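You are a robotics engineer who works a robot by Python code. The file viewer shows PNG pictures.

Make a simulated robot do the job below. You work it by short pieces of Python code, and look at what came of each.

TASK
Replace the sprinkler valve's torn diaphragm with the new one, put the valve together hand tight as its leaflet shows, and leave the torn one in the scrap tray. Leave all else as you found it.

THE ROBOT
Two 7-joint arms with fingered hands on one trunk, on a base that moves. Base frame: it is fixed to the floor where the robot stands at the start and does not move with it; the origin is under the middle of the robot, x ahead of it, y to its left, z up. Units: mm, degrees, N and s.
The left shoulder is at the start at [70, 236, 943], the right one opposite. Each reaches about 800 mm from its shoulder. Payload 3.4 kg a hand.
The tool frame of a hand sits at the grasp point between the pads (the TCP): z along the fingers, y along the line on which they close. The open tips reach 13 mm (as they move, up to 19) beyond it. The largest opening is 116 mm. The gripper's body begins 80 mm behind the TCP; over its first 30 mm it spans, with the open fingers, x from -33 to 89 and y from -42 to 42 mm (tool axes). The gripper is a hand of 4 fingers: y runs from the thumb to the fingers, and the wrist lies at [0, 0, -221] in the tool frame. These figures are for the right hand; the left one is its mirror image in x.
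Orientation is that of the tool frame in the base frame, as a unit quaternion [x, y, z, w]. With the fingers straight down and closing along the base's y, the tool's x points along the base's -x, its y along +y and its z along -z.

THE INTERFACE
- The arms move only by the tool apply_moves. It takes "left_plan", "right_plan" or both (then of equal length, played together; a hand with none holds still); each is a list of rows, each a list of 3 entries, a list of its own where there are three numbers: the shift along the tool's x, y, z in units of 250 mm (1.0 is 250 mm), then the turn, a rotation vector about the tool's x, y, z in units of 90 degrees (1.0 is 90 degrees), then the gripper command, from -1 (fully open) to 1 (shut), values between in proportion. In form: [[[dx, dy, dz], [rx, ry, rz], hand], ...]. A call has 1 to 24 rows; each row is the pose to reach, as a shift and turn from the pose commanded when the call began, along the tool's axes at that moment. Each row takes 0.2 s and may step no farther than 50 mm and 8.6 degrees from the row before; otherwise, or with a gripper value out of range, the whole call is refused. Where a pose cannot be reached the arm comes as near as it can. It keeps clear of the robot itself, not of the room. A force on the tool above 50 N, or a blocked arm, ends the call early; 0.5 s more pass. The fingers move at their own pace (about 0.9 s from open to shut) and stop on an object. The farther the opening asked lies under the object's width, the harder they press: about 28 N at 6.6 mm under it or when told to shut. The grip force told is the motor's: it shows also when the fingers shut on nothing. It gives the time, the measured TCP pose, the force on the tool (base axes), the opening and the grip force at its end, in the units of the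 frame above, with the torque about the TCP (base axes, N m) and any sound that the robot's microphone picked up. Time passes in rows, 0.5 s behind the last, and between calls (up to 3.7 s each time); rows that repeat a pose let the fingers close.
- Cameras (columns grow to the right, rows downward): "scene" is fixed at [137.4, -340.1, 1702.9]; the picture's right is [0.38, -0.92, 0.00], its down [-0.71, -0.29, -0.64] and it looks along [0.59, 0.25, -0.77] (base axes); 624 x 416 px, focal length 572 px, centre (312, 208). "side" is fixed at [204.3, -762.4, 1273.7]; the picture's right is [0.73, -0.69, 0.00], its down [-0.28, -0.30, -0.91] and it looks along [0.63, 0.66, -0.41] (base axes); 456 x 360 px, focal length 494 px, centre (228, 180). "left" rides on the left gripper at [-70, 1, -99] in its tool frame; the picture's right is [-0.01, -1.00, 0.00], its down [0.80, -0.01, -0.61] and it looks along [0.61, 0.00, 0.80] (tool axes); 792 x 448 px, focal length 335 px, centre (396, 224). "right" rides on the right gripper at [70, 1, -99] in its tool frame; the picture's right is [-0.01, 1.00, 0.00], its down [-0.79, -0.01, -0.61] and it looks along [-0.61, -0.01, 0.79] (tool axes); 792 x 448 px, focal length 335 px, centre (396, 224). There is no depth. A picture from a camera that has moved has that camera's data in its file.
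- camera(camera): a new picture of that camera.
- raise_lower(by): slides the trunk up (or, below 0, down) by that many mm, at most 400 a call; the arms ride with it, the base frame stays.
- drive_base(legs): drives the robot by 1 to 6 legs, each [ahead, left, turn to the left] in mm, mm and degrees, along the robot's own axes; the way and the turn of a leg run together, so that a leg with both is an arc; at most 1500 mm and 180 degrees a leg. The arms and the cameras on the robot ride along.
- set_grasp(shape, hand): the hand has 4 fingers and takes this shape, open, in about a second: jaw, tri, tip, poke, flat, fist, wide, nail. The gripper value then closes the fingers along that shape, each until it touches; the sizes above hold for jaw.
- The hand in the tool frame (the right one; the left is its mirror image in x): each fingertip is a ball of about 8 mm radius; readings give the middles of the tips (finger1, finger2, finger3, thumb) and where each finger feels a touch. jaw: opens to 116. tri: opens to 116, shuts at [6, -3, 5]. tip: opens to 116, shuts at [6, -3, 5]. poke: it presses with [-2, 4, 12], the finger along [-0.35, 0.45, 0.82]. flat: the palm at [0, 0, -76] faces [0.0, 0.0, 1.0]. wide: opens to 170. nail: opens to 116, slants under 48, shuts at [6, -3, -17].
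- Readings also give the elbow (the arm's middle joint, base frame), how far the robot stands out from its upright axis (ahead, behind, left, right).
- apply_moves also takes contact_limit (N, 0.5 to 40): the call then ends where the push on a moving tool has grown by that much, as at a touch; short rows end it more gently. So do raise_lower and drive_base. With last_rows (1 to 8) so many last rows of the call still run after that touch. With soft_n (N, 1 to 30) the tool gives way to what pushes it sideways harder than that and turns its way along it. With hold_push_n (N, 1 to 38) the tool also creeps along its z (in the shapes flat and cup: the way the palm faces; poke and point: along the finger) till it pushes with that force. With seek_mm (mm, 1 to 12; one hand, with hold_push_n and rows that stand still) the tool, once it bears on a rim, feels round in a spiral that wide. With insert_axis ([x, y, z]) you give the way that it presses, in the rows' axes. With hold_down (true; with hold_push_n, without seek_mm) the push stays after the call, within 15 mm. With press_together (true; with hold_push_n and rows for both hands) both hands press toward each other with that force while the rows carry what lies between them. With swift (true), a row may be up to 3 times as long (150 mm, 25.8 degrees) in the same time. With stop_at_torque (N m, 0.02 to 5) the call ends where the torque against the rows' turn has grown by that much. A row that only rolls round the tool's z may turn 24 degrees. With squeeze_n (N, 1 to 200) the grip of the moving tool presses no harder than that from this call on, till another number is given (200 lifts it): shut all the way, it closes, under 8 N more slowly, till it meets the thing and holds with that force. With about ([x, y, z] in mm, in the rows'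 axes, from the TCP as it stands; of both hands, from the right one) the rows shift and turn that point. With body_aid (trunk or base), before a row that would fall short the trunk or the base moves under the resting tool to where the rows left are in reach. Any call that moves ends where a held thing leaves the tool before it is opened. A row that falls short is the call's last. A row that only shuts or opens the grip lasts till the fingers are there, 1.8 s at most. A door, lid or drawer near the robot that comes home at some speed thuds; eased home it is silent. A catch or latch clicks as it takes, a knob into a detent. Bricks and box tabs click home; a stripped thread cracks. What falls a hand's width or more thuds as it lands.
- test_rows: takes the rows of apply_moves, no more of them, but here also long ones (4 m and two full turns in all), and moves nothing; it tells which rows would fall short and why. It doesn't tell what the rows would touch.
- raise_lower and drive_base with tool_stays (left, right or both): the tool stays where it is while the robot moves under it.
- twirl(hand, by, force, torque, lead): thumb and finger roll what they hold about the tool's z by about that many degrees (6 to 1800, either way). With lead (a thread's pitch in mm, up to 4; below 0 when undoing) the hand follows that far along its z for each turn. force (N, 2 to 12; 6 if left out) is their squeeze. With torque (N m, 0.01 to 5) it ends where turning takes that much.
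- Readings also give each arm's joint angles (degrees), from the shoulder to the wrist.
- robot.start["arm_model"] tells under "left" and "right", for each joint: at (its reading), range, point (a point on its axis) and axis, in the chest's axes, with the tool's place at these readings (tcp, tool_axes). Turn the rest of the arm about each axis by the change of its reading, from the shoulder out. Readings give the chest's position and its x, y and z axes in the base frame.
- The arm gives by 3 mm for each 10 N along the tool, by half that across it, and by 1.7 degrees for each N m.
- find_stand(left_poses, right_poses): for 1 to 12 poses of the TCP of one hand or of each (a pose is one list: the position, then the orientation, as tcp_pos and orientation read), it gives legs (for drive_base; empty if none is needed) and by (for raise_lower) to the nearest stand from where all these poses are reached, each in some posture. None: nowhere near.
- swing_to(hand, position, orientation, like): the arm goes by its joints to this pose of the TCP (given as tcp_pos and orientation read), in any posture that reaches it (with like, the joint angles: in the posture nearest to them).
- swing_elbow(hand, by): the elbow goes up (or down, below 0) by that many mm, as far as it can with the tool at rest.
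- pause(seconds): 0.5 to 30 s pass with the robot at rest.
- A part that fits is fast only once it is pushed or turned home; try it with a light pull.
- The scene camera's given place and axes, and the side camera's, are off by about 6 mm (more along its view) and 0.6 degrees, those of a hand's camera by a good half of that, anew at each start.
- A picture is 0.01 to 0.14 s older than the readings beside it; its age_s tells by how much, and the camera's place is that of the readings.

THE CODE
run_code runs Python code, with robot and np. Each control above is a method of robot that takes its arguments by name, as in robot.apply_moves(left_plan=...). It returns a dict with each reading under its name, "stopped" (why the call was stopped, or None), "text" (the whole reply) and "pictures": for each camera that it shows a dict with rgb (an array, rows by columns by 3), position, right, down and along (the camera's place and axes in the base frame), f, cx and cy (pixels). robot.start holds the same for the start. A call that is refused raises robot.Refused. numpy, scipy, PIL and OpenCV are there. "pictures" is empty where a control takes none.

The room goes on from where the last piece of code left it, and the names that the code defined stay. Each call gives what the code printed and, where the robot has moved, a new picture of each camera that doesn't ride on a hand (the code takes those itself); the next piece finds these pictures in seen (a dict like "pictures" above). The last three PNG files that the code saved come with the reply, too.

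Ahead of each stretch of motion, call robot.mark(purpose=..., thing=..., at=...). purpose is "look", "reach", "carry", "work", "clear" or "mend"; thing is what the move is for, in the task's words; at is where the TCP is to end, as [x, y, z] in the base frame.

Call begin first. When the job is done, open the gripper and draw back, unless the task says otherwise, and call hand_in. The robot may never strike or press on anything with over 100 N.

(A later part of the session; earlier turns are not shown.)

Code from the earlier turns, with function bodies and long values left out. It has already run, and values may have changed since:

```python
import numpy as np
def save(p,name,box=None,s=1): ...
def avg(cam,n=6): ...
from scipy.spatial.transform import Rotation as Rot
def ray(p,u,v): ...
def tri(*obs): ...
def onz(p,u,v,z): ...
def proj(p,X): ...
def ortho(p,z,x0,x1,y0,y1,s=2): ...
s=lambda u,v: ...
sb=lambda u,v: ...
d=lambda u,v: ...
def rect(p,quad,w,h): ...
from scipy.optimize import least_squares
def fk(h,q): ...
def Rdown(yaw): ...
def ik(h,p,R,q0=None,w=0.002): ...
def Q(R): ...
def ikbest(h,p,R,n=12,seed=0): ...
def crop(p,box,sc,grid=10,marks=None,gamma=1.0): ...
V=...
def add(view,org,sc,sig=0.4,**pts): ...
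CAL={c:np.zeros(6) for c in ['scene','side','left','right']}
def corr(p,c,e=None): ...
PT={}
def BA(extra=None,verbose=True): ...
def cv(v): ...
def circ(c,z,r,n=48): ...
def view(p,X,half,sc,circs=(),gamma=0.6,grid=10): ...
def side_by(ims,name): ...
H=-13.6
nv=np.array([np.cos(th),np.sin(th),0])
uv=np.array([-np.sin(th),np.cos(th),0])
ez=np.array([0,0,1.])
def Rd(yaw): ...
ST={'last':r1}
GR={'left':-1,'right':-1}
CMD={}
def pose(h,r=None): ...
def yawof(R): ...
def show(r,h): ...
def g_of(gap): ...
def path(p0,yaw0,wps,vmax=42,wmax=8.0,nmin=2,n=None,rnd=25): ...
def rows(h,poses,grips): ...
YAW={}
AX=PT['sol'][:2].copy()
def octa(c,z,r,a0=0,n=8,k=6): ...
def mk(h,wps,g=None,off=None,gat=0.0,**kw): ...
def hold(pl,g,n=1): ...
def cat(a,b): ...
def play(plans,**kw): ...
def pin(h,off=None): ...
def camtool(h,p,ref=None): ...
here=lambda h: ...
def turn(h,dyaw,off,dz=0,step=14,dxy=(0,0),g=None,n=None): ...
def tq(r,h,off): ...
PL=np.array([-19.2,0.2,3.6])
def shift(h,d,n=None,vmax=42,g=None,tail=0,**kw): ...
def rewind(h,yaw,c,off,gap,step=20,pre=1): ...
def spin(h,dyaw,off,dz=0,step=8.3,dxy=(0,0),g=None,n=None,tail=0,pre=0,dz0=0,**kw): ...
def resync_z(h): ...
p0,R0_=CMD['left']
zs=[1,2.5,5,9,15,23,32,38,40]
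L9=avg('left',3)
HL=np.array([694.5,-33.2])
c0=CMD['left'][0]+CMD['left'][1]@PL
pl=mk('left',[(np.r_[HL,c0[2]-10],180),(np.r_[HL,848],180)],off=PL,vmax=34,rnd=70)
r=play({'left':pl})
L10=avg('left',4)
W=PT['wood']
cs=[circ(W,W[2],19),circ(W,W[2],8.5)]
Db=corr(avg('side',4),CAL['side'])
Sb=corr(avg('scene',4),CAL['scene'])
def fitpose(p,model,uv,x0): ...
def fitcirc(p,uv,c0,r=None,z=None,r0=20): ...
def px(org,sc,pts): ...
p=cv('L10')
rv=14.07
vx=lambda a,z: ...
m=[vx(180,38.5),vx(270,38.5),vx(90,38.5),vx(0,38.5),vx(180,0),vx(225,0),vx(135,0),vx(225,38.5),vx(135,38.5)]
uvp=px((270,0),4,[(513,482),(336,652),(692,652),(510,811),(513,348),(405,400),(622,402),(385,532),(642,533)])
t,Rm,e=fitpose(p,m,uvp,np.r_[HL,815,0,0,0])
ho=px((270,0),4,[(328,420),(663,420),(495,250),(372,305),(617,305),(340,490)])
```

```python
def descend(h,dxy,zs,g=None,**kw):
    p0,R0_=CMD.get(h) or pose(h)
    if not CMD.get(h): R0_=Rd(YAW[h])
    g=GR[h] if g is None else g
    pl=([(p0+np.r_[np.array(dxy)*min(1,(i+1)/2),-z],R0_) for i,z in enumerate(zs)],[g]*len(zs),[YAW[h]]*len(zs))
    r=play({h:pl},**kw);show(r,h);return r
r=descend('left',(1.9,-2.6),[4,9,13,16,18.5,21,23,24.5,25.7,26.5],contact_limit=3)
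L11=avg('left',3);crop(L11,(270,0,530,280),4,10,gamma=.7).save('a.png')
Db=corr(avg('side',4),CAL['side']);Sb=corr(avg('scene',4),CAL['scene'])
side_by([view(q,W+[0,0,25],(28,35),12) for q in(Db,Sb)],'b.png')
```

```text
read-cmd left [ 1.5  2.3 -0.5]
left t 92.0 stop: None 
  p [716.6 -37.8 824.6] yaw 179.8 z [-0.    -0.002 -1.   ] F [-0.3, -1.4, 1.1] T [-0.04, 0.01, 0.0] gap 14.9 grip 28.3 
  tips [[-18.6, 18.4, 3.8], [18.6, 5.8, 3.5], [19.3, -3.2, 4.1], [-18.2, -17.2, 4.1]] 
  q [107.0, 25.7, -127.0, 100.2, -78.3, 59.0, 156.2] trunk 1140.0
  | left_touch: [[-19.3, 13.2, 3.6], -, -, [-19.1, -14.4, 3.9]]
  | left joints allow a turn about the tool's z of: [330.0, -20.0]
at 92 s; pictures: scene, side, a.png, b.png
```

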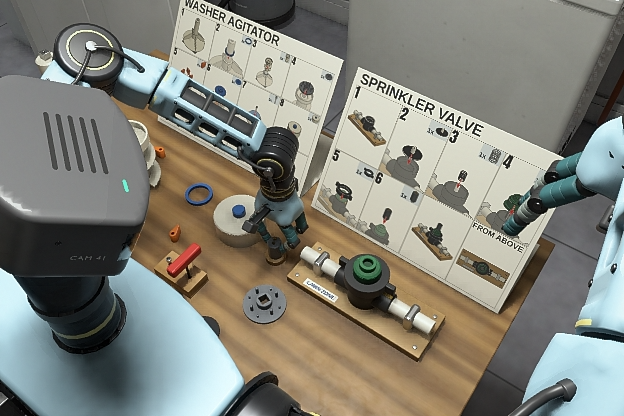

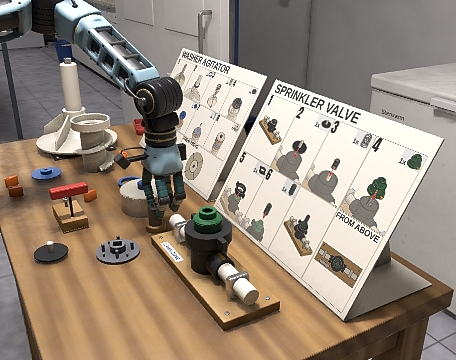

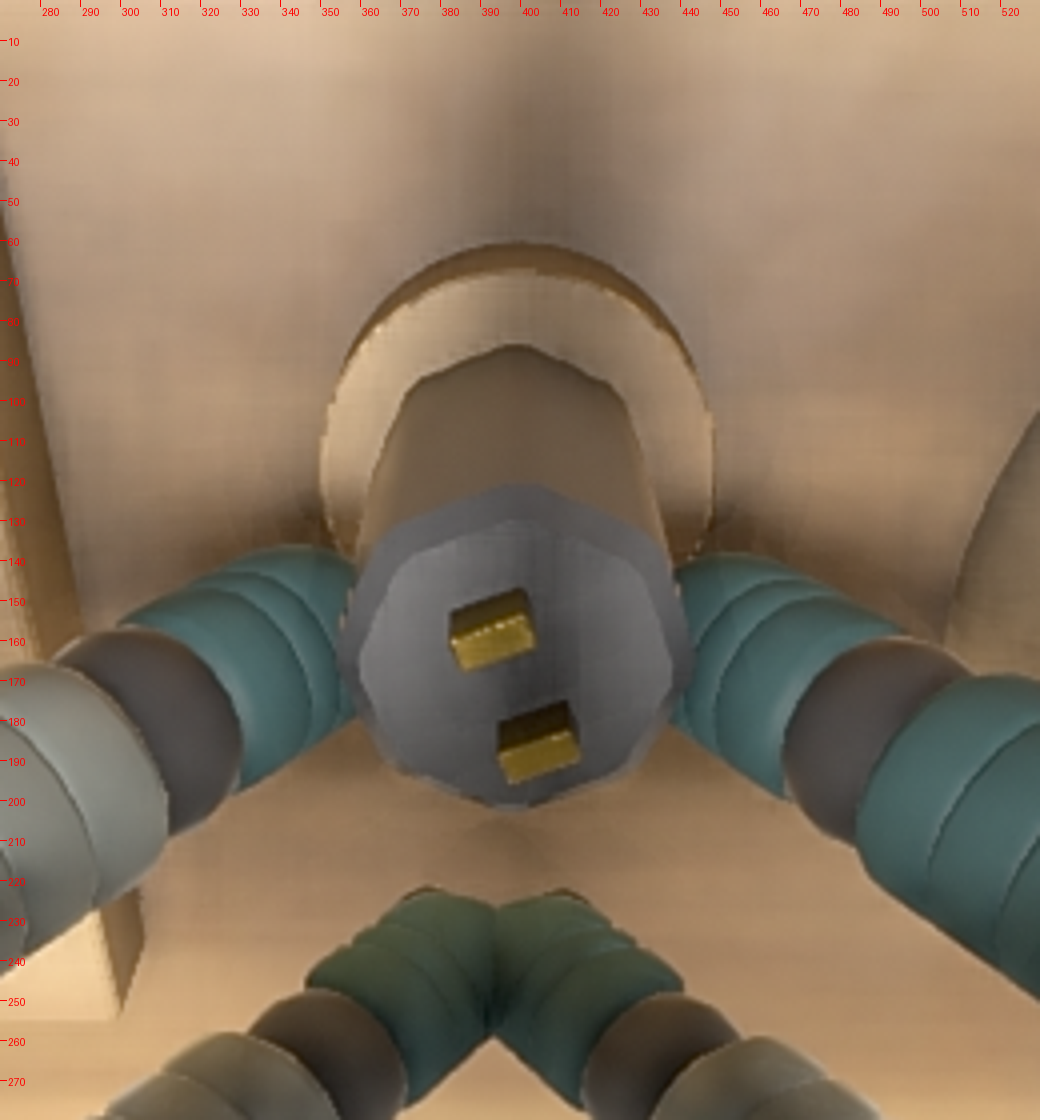

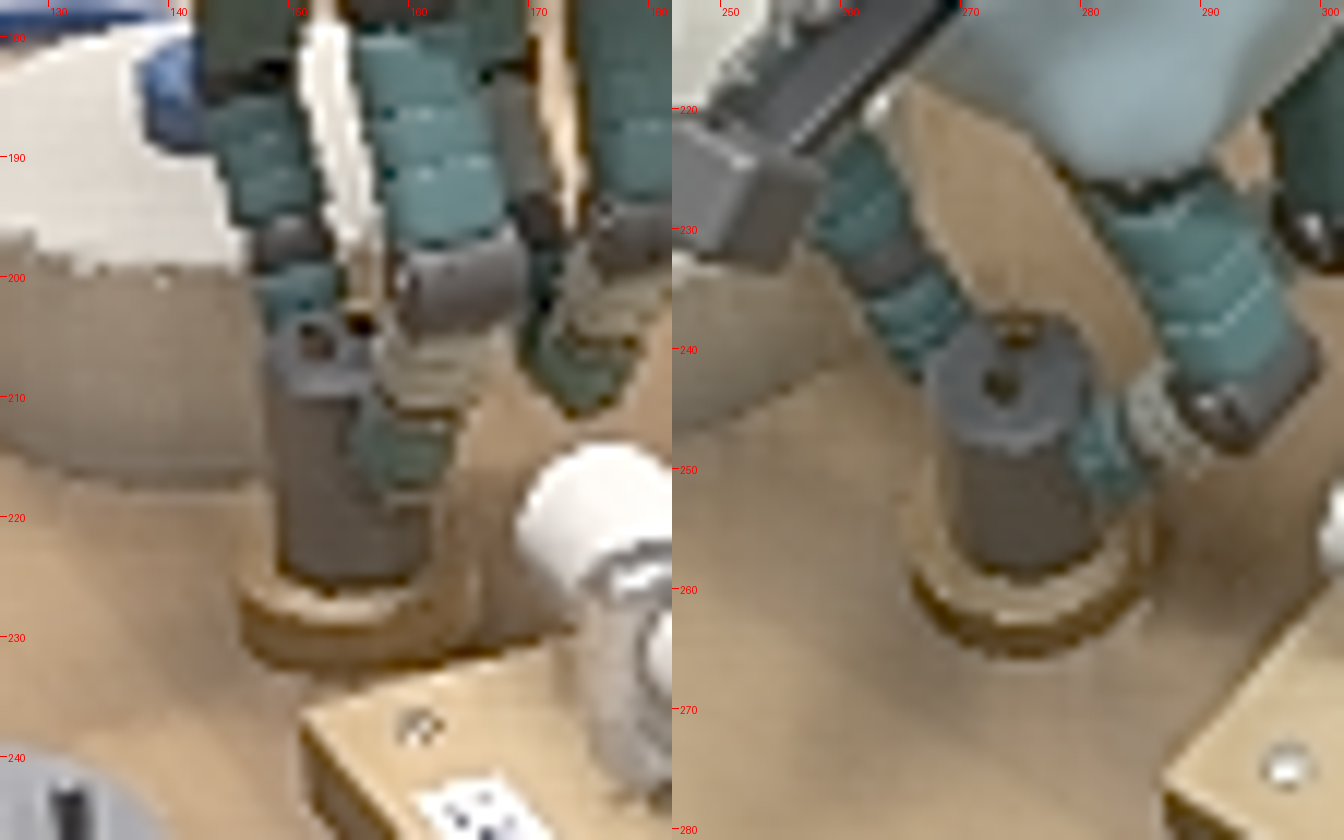

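```python
SOLC=(CMD['left'][0].copy(),CMD['left'][1].copy())
LREADY=np.r_[AX,1000]+225*uv-25*nv
robot.mark(purpose="clear",thing="the solenoid",at=list(LREADY))
g=g_of(42);c0=CMD['left'][0]
pl=cat(([CMD['left']],[g],[YAW['left']]),mk('left',[(c0+ez*55,180),(LREADY,90)],g=g,rnd=25))
pl=(pl[0],[g if i<5 else g_of(60) for i in range(len(pl[1]))],pl[2])
r=play({'left':pl});show(r,'left')
Db=corr(avg('side',4),CAL['side']);Sb=corr(avg('scene',4),CAL['scene'])
side_by([view(q,W+[0,0,25],(28,35),10) for q in(Db,Sb)],'b.png')
ch=np.array(r['chest position']);CA=np.array(r['chest axes']).T
print(CA)
def tochest(p,R_):
    r=ST['last'];ch=np.array(r['chest position']);C=Rot.from_euler('z',r['robot x, y, heading'][2],degrees=True).as_matrix()
    return C.T@(np.array(p)-ch),C.T@R_
RH=np.r_[AX,1000]
for c,q in ikbest('right',*tochest(RH,Rd(0)),10)[:3]:print(c,q)
for c,q in ikbest('right',*tochest(np.r_[AX,860],Rd(0)),10)[:3]:print(c,q)
L12=avg('left',3);save(L12,'a.png',s=1.5)
```

```text
read-cmd left [0.7 3.1 0.7]
left t 96.5 stop: None 
  p [ 700.2    5.9 1000.7] yaw 90.1 z [ 0.001 -0.002 -1.   ] F [-0.5, 0.4, 0.1] T [0.03, 0.0, 0.01] gap 59.5 grip 0.1 
  tips [[-18.8, 38.2, 5.1], [19.5, 37.0, 4.6], [19.1, -38.4, 5.0], [-18.0, -38.2, 4.7]] 
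  q [119.8, 42.6, -109.3, 110.4, -69.2, 84.1, 63.4] trunk 1140.7
  | left joints allow a turn about the tool's z of: [240.0, -120.0]
[[ 9.711e-01  2.385e-01  1.900e-03]
 [-2.385e-01  9.711e-01 -9.000e-04]
 [-2.100e-03  4.000e-04  1.000e+00]]
0.199 [109.  31. -98.  99. 106. -89. -24.]
0.423 [ 118.   29. -110.   99.  -66.   82.  153.]
0.12 [ 87.  32. -97. 100.  86. -82. -22.]
0.428 [  90.   31. -101.  100.  -91.   79.  158.]
at 96 s; pictures: scene, side, b.png, a.png
```

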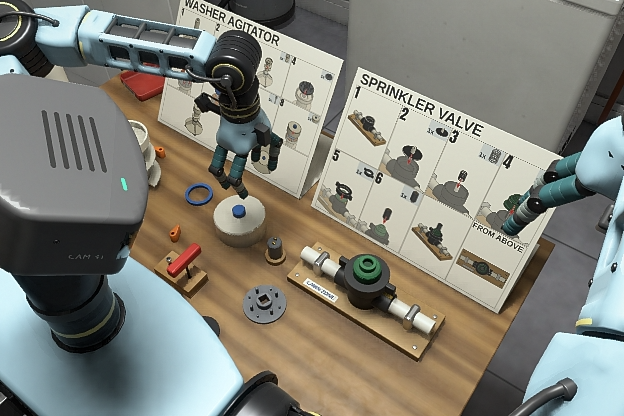

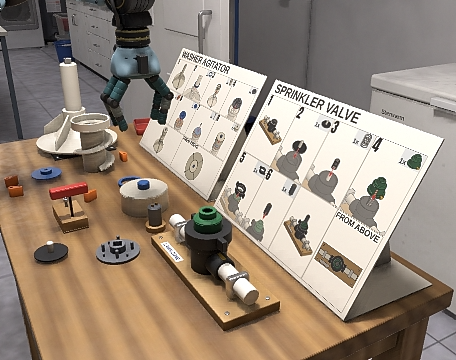

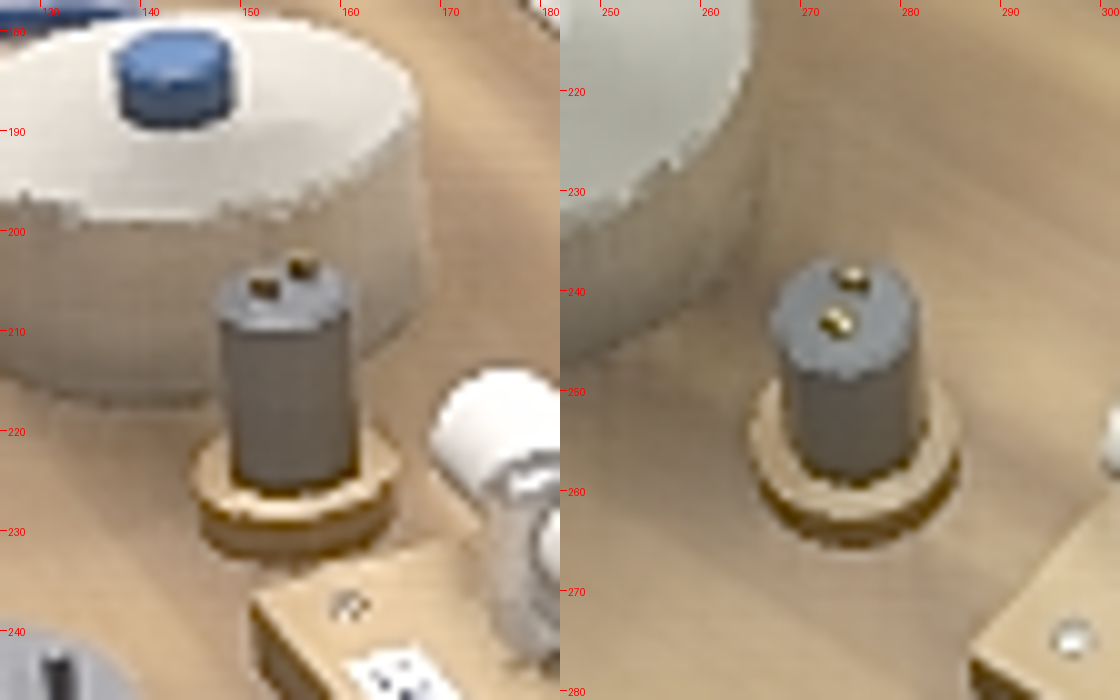

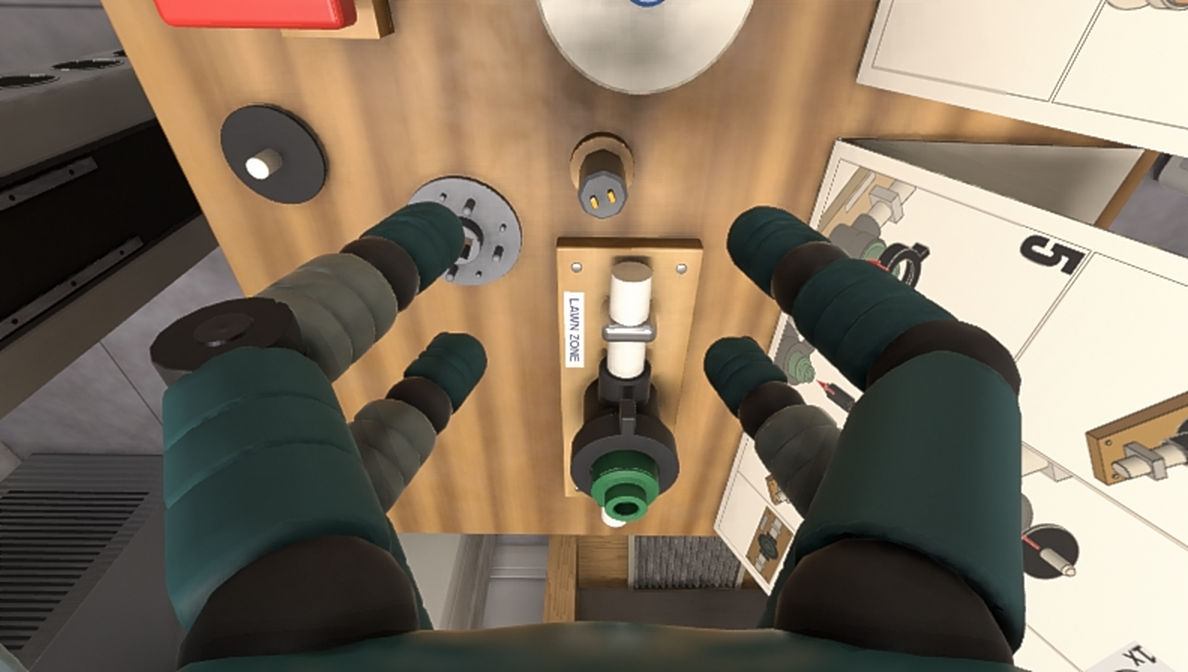

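```python
robot.mark(purpose="reach",thing="the valve's ring nut",at=[670,-222,863])
RH=np.r_[AX,975]
r=robot.swing_to(hand='right',position=list(map(float,RH)),orientation=list(map(float,Q(Rd(0)))),like=[114,29,-108,99,-70,81,154]);ST['last']=r
show(r,'right');CMD['right']=(RH,Rd(0));YAW['right']=0
R2=avg('right',4);V['R2']=(R2,'right')
save(R2,'a.png',s=2)
print({k:proj(cv('R2'),PT[k]).round(1) for k in PT})
```

```text
right t 100.8 stop: None 
  p [ 670.9 -221.   974.7] yaw -0.1 z [ 0.  0. -1.] F [-0.6, 0.6, 0.8] T [0.02, -0.02, 0.01] gap 116.1 grip 0.1 
  tips [[19.1, 66.1, 4.8], [-19.4, 65.7, 4.8], [-18.3, -66.0, 6.2], [18.7, -65.8, 4.6]] 
  q [113.0, 30.2, -106.9, 100.2, -71.2, 81.9, 155.6] trunk 1140.0
{'cBL': array([552.3, 136. ]), 'cBR': array([233.9, 139.3]), 'cFL': array([589.1,   2.1]), 'cFR': array([190.2,   6.4]), 'dia': array([ 921. , -575.1]), 'gsq': array([ 635.9, -134. ]), 'knob': array([816.5,  84.5]), 'lTL': array([693.4, 585.8]), 'lTR': array([ 84.2, 587.9]), 'sBL': array([539.4, 122.3]), 'sBR': array([245. , 125.3]), 'sFL': array([564.8,  24.1]), 'sFR': array([217.4,  28.4]), 'sol': array([390.6, 165.1]), 'wood': array([639.9,  46.1])}
at 101 s; pictures: scene, side, a.png
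```

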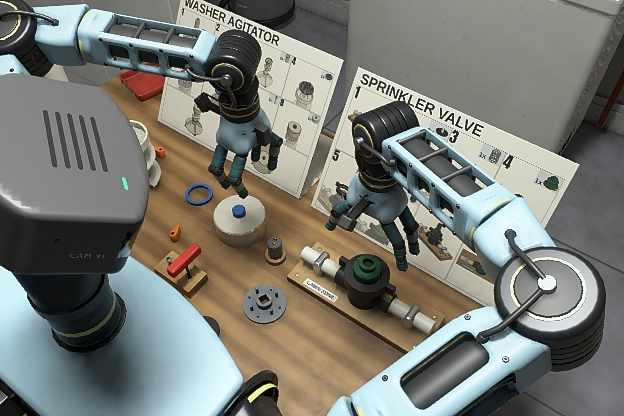

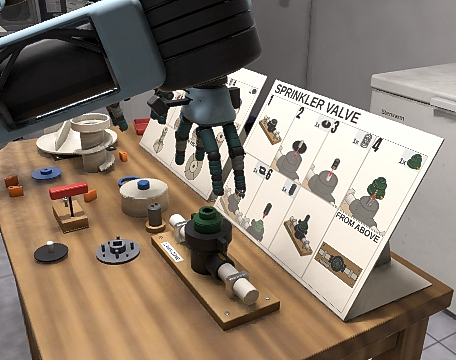

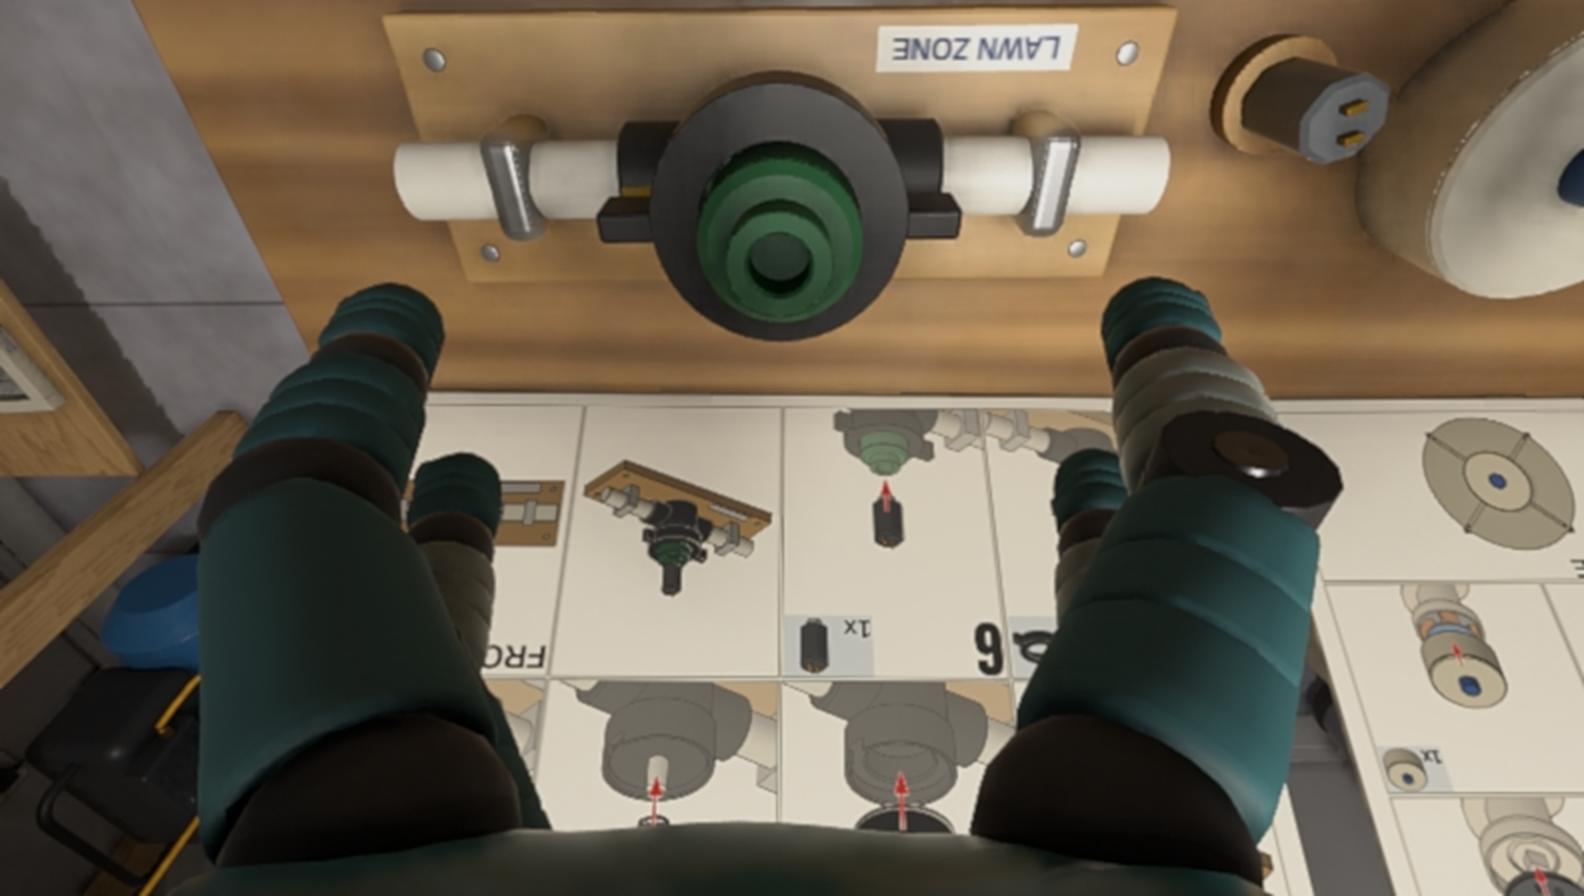

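```python
V['L12']=(L12,'left')
add('R2',(0,0),2,0.5,sFR=(434,60),sFL=(1127,53),sBR=(490,253),sBL=(1077,248),cFR=(384,15),cFL=(1177,8),cBR=(469,282),cBL=(1103,276))
add('L12',(0,0),1.5,0.6,sFL=(576,267),sBL=(682,268),cFL=(557,247),cBL=(703,248),dia=(256,167))
BA()
AX=PT['sol'][:2].copy();zt=PT['sol'][2];print(np.mean([PT[k] for k in('sFL','sFR','sBL','sBR')],0))
cs=[circ(AX,zt-40,14),circ(AX,zt-40,8.3),circ(AX,zt-53,24),circ(AX,zt-70,39),circ(AX,zt-91,39)]
crop(cv('R2'),(280,20,500,190),6,10,np.concatenate([proj(cv('R2'),c) for c in cs]),gamma=.55).save('a.png')
crop(R2,(260,330,530,425),6,10).rotate(180).save('b.png')
crop(cv('L12'),(360,240,480,370),8,10,np.concatenate([proj(cv('L12'),c) for c in cs]),gamma=.55).save('c.png')
```

```text
cost 23.104213583349086
scene [ 1.77  1.7   2.7  -0.49 -0.02  0.4 ]
side [-1.83 -2.04 -0.34  0.12  0.04  0.08]
left [-0.87 -0.68  0.52 -0.13 -0.06 -0.26]
right [ 3.85 -0.37 -2.43 -0.2   0.13 -0.04]
cBL [750.1 -97.4 795.8] [0.6 0.6 2.2]
cBR [ 685.2 -368.6  793.8] [0.9 0.8 2.1]
cFL [654.8 -75.  795. ] [0.6 0.6 2.1]
cFR [ 589.2 -345.4  794.5] [0.8 0.8 2.1]
dia [499.7  19.1 805.7] [0.8 0.8 2.1]
gsq [592.3 -57.4 799.3] [0.6 0.7 2.2]
knob [735.3  62.  835.7] [0.8 0.9 2.3]
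lTL [ 983.8  -85.7 1043.3] [2.4 1.6 2.6]
lTR [ 878.4 -492.5 1042.3] [1.9 1.2 2.3]
sBL [ 734.5 -108.7  796.1] [0.6 0.6 2.1]
sBR [ 675.3 -351.8  796.1] [0.8 0.8 2.1]
sFL [664.3 -91.6 796.1] [0.6 0.6 2.1]
sFR [ 605.5 -334.7  796.1] [0.8 0.8 2.1]
sol [ 670.4 -221.4  939.7] [0.6 0.6 2. ]
wood [695.2 -32.1 789.2] [0.7 0.8 2.3]
res ('R1', 'cFR') [ 1.  -0.1]
{'R0': array([ 0.08,  0.86,  0.69, -0.11, -0.09, -0.03]), 'R1': array([ 0.13,  0.12,  0.03, -0.06,  0.02,  0.05]), 'L0': array([-0.54,  0.06,  0.13, -0.01, -0.03, -0.02]), 'L1': array([-0.17,  0.23, -0.11, -0.05, -0.01, -0.05]), 'L2': array([-0.1 , -0.4 ,  0.08,  0.05, -0.07,  0.03]), 'L3': array([ 0., -0., -0., -0.,  0., -0.]), 'L5': array([ 0., -0.,  0., -0.,  0.,  0.]), 'L6': array([-0.,  0.,  0.,  0., -0.,  0.]), 'L10': array([-0., -0.,  0., -0., -0.,  0.]), 'R2': array([ 0.01, -0.2 , -0.12,  0.06,  0.02, -0.04]), 'L12': array([ 0.27,  0.11,  0.03, -0.02,  0.08, -0.01])}
[ 669.92463377 -221.71377118  796.10400676]
at 101 s; pictures: a.png, b.png, c.png
```

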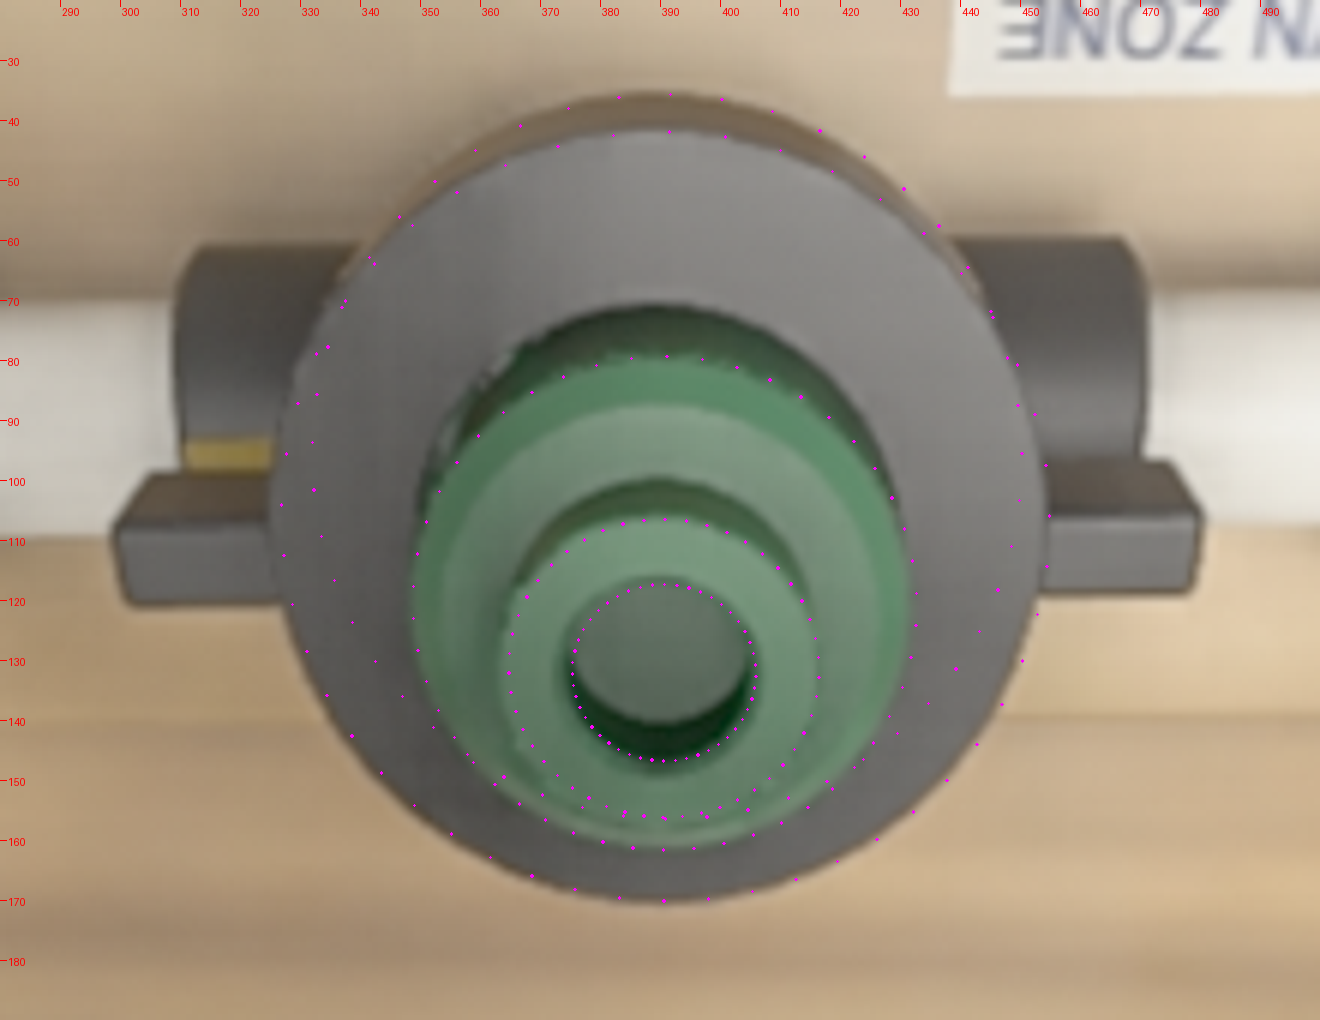

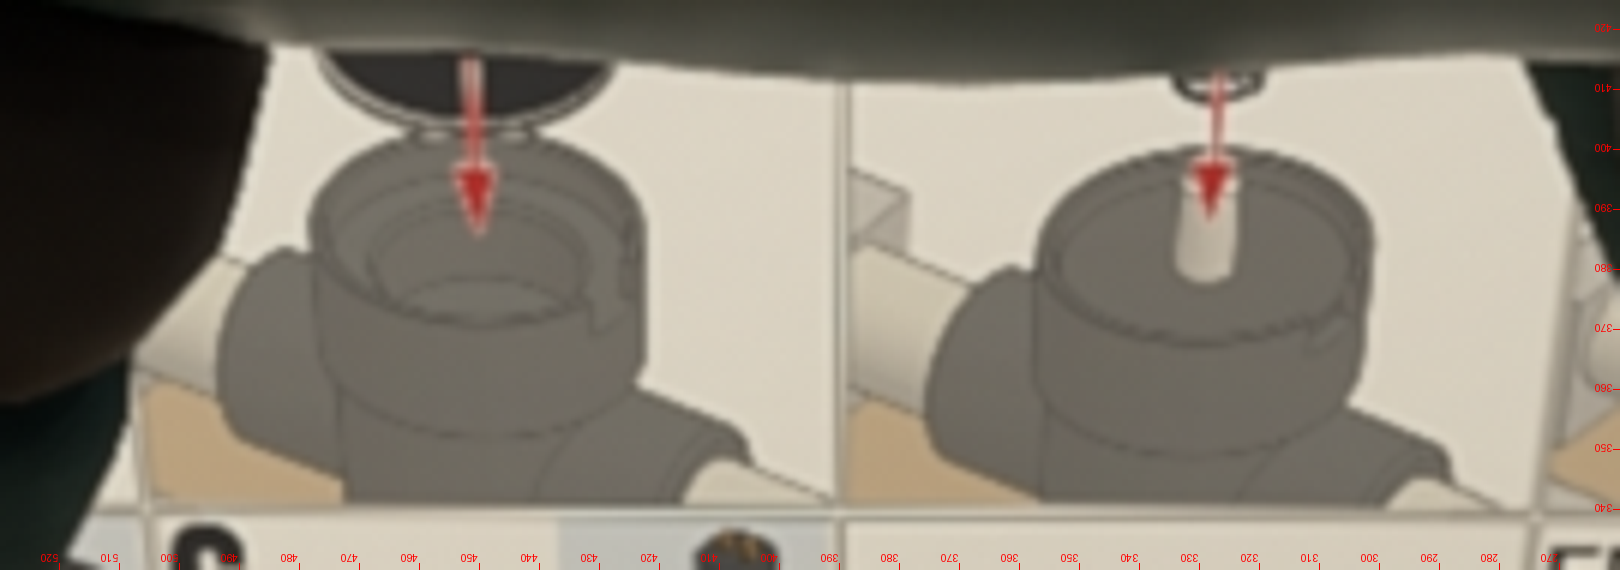

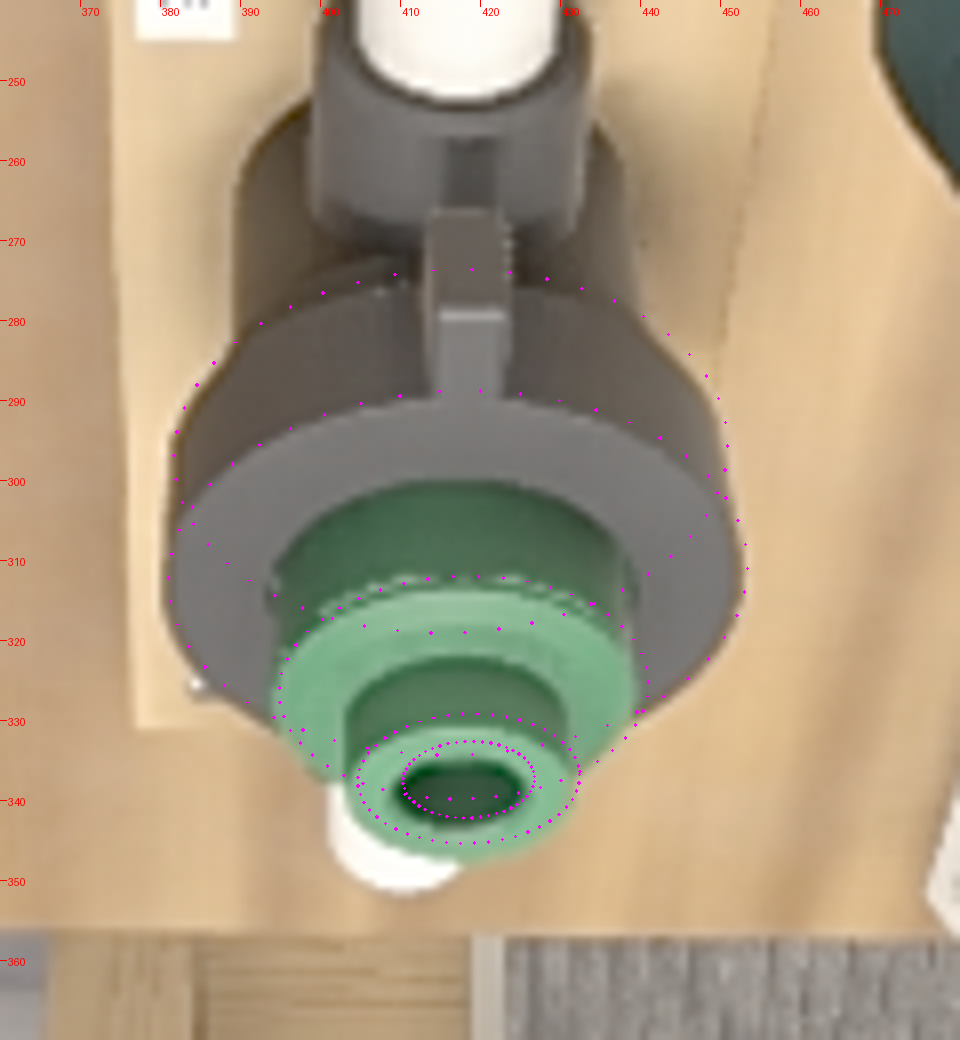

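```python
AXR=np.array([670.0,-221.9])
pl=mk('right',[(np.r_[AXR,895],0),(np.r_[AXR,864.5],0)],g=g_of(96),vmax=24,rnd=5)
r=play({'right':pl});show(r,'right')
R3=avg('right',3);V['R3']=(R3,'right')
cs=[circ(AXR,zt-40,14),circ(AXR,zt-53,24),circ(AXR,zt-70,39)]
crop(cv('R3'),(200,40,600,340),3.5,20,np.concatenate([proj(cv('R3'),c) for c in cs]),gamma=.55).save('a.png')
crop(avg('left',3),(340,220,500,390),6,10,gamma=.55).save('b.png')
```

```text
read-cmd right [-0.5  0.5  1.1]
right t 102.6 stop: None 
  p [ 669.5 -221.4  865.6] yaw -0.1 z [-0.002  0.    -1.   ] F [-0.3, -0.8, 0.1] T [0.03, 0.0, -0.01] gap 94.5 grip 0.1 
  tips [[19.2, 56.0, 4.2], [-18.0, 54.9, 5.1], [-19.4, -55.6, 3.4], [18.9, -56.0, 5.4]] 
  q [102.5, 28.5, -113.8, 100.7, -81.9, 70.7, 158.3] trunk 1140.0
  | right joints allow a turn about the tool's z of: [10.0, -330.0]
at 103 s; pictures: scene, side, a.png, b.png
```

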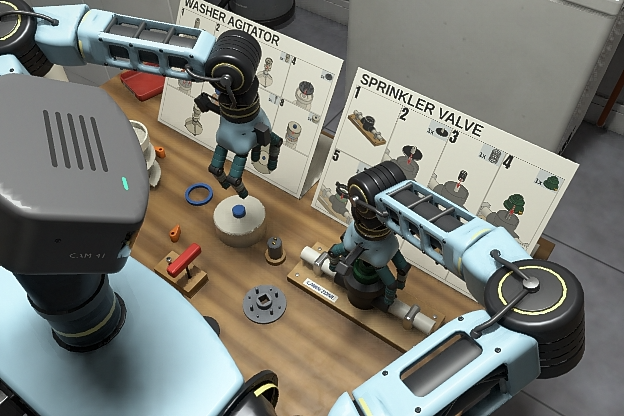

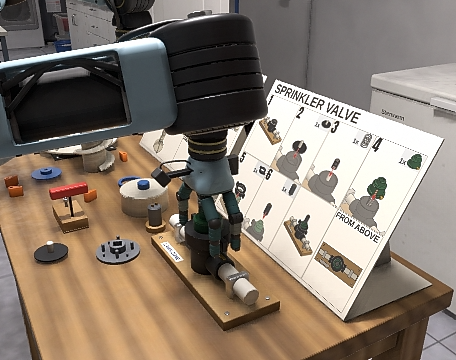

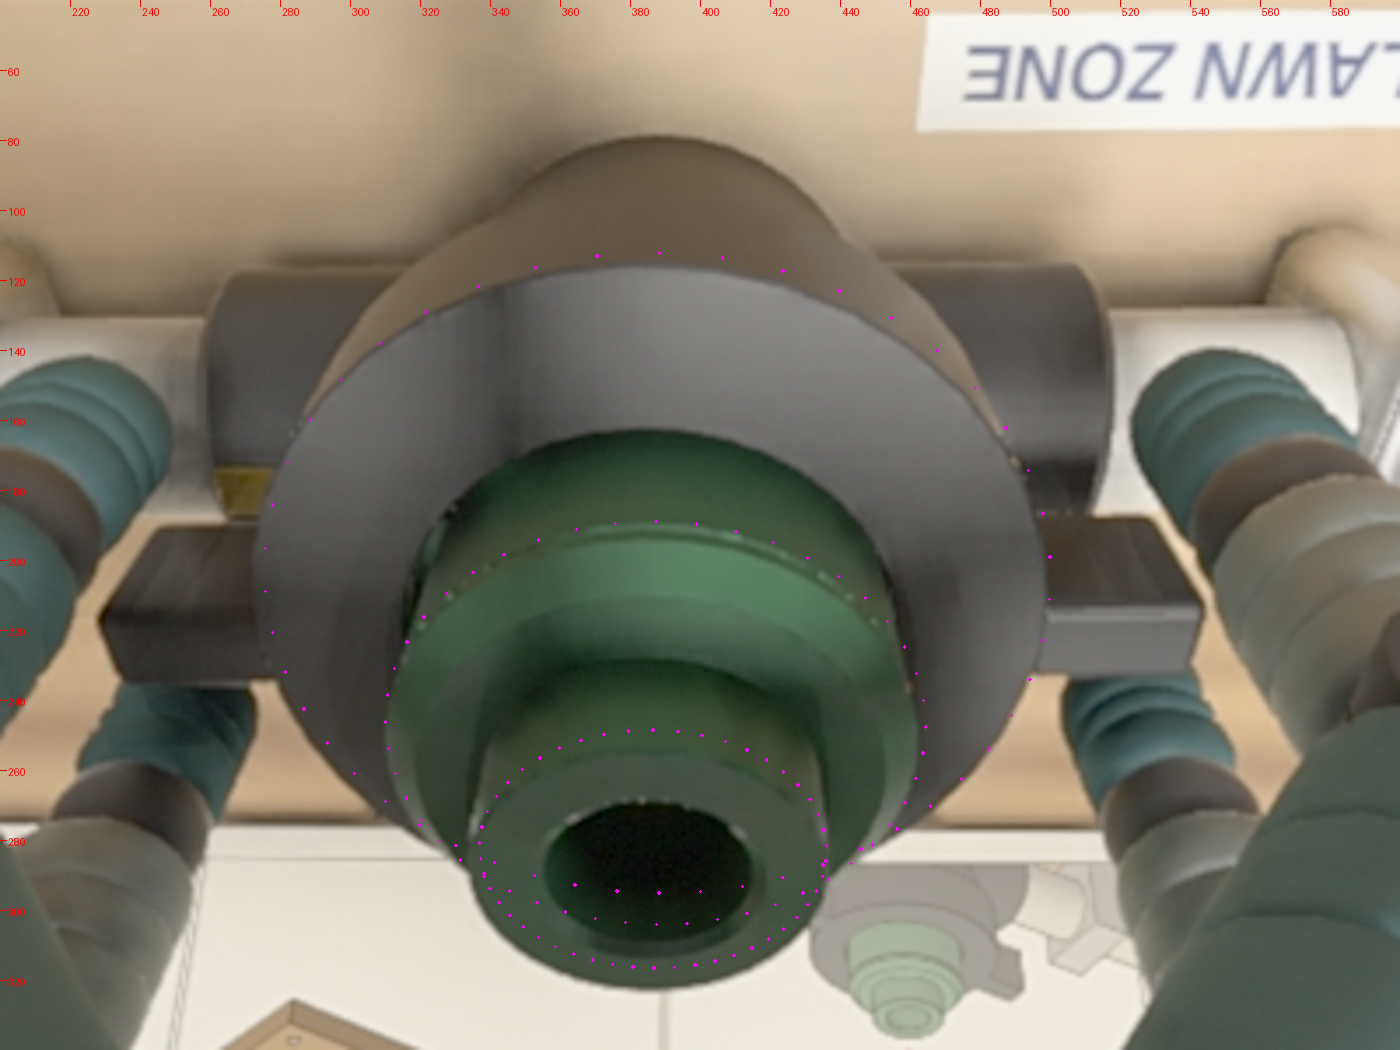

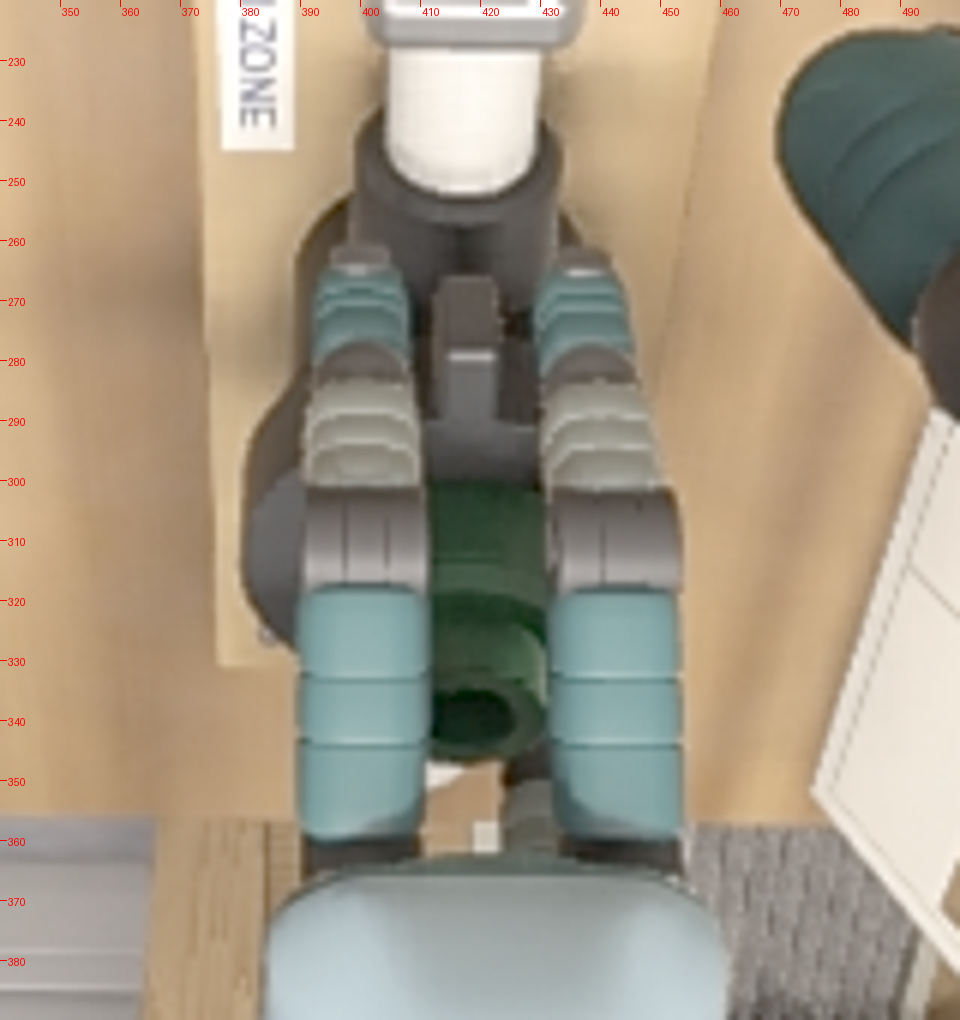

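```python
robot.mark(purpose="work",thing="unscrew the ring nut",at=[670,-222,866])
r=play({'right':([CMD['right']]*2,[1,1],[0,0])});show(r,'right')
Z0=np.zeros(3)
r=spin('right',8,Z0,step=3,stop_at_torque=2.5)
crop(avg('right',3),(200,40,600,340),3,20,gamma=.55).save('a.png')
crop(avg('left',3),(340,220,500,390),6,10,gamma=.55).save('b.png')
```

```text
read-cmd right [-0.4  0.3  0.8]
right t 104.5 stop: None 
  p [ 669.6 -221.6  865.3] yaw 0.0 z [ 0.     0.002 -1.   ] F [0.6, -0.5, 0.3] T [0.03, -0.04, 0.05] gap 61.1 grip 27.7 
  tips [[18.2, 39.3, 3.7], [-19.0, 38.5, 4.2], [-18.5, -38.6, 3.6], [18.2, -38.8, 4.0]] 
  q [102.5, 28.7, -113.8, 100.8, -82.0, 70.6, 158.2] trunk 1140.0
  | right_mean force: [0.08, 0.1, 0.14]
  | right_touch: [[17.9, 34.6, 3.8], [-16.3, 34.9, 3.1], [-16.9, -34.7, 3.7], [18.1, -35.3, 4.0]]
  | right joints allow a turn about the tool's z of: [10.0, -330.0]
  read-cmd right [-0.3  0.2  0.8]
right t 105.9 stop: None 
  p [ 669.7 -221.7  865.3] yaw 7.6 z [ 0.     0.006 -1.   ] F [-0.7, 0.9, 1.7] T [-0.02, 0.02, -0.05] gap 61.1 grip 27.6 
  tips [[18.7, 39.7, 3.5], [-19.0, 38.5, 4.2], [-18.5, -38.6, 3.6], [20.6, -38.9, 4.1]] 
  q [102.1, 28.9, -113.4, 100.7, -82.3, 70.8, 150.5] trunk 1140.0
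  | right_touch: [[16.9, 35.2, 3.8], [-16.7, 35.3, 3.9], [-16.5, -34.5, 4.1], [18.1, -35.0, 3.5]]
  | right joints allow a turn about the tool's z of: [20.0, -320.0]
  YAW 8.0 axis T [-0.02  0.02 -0.05] point [ 669.7 -221.7  865.3]
at 106 s; pictures: scene, side, a.png, b.png
```

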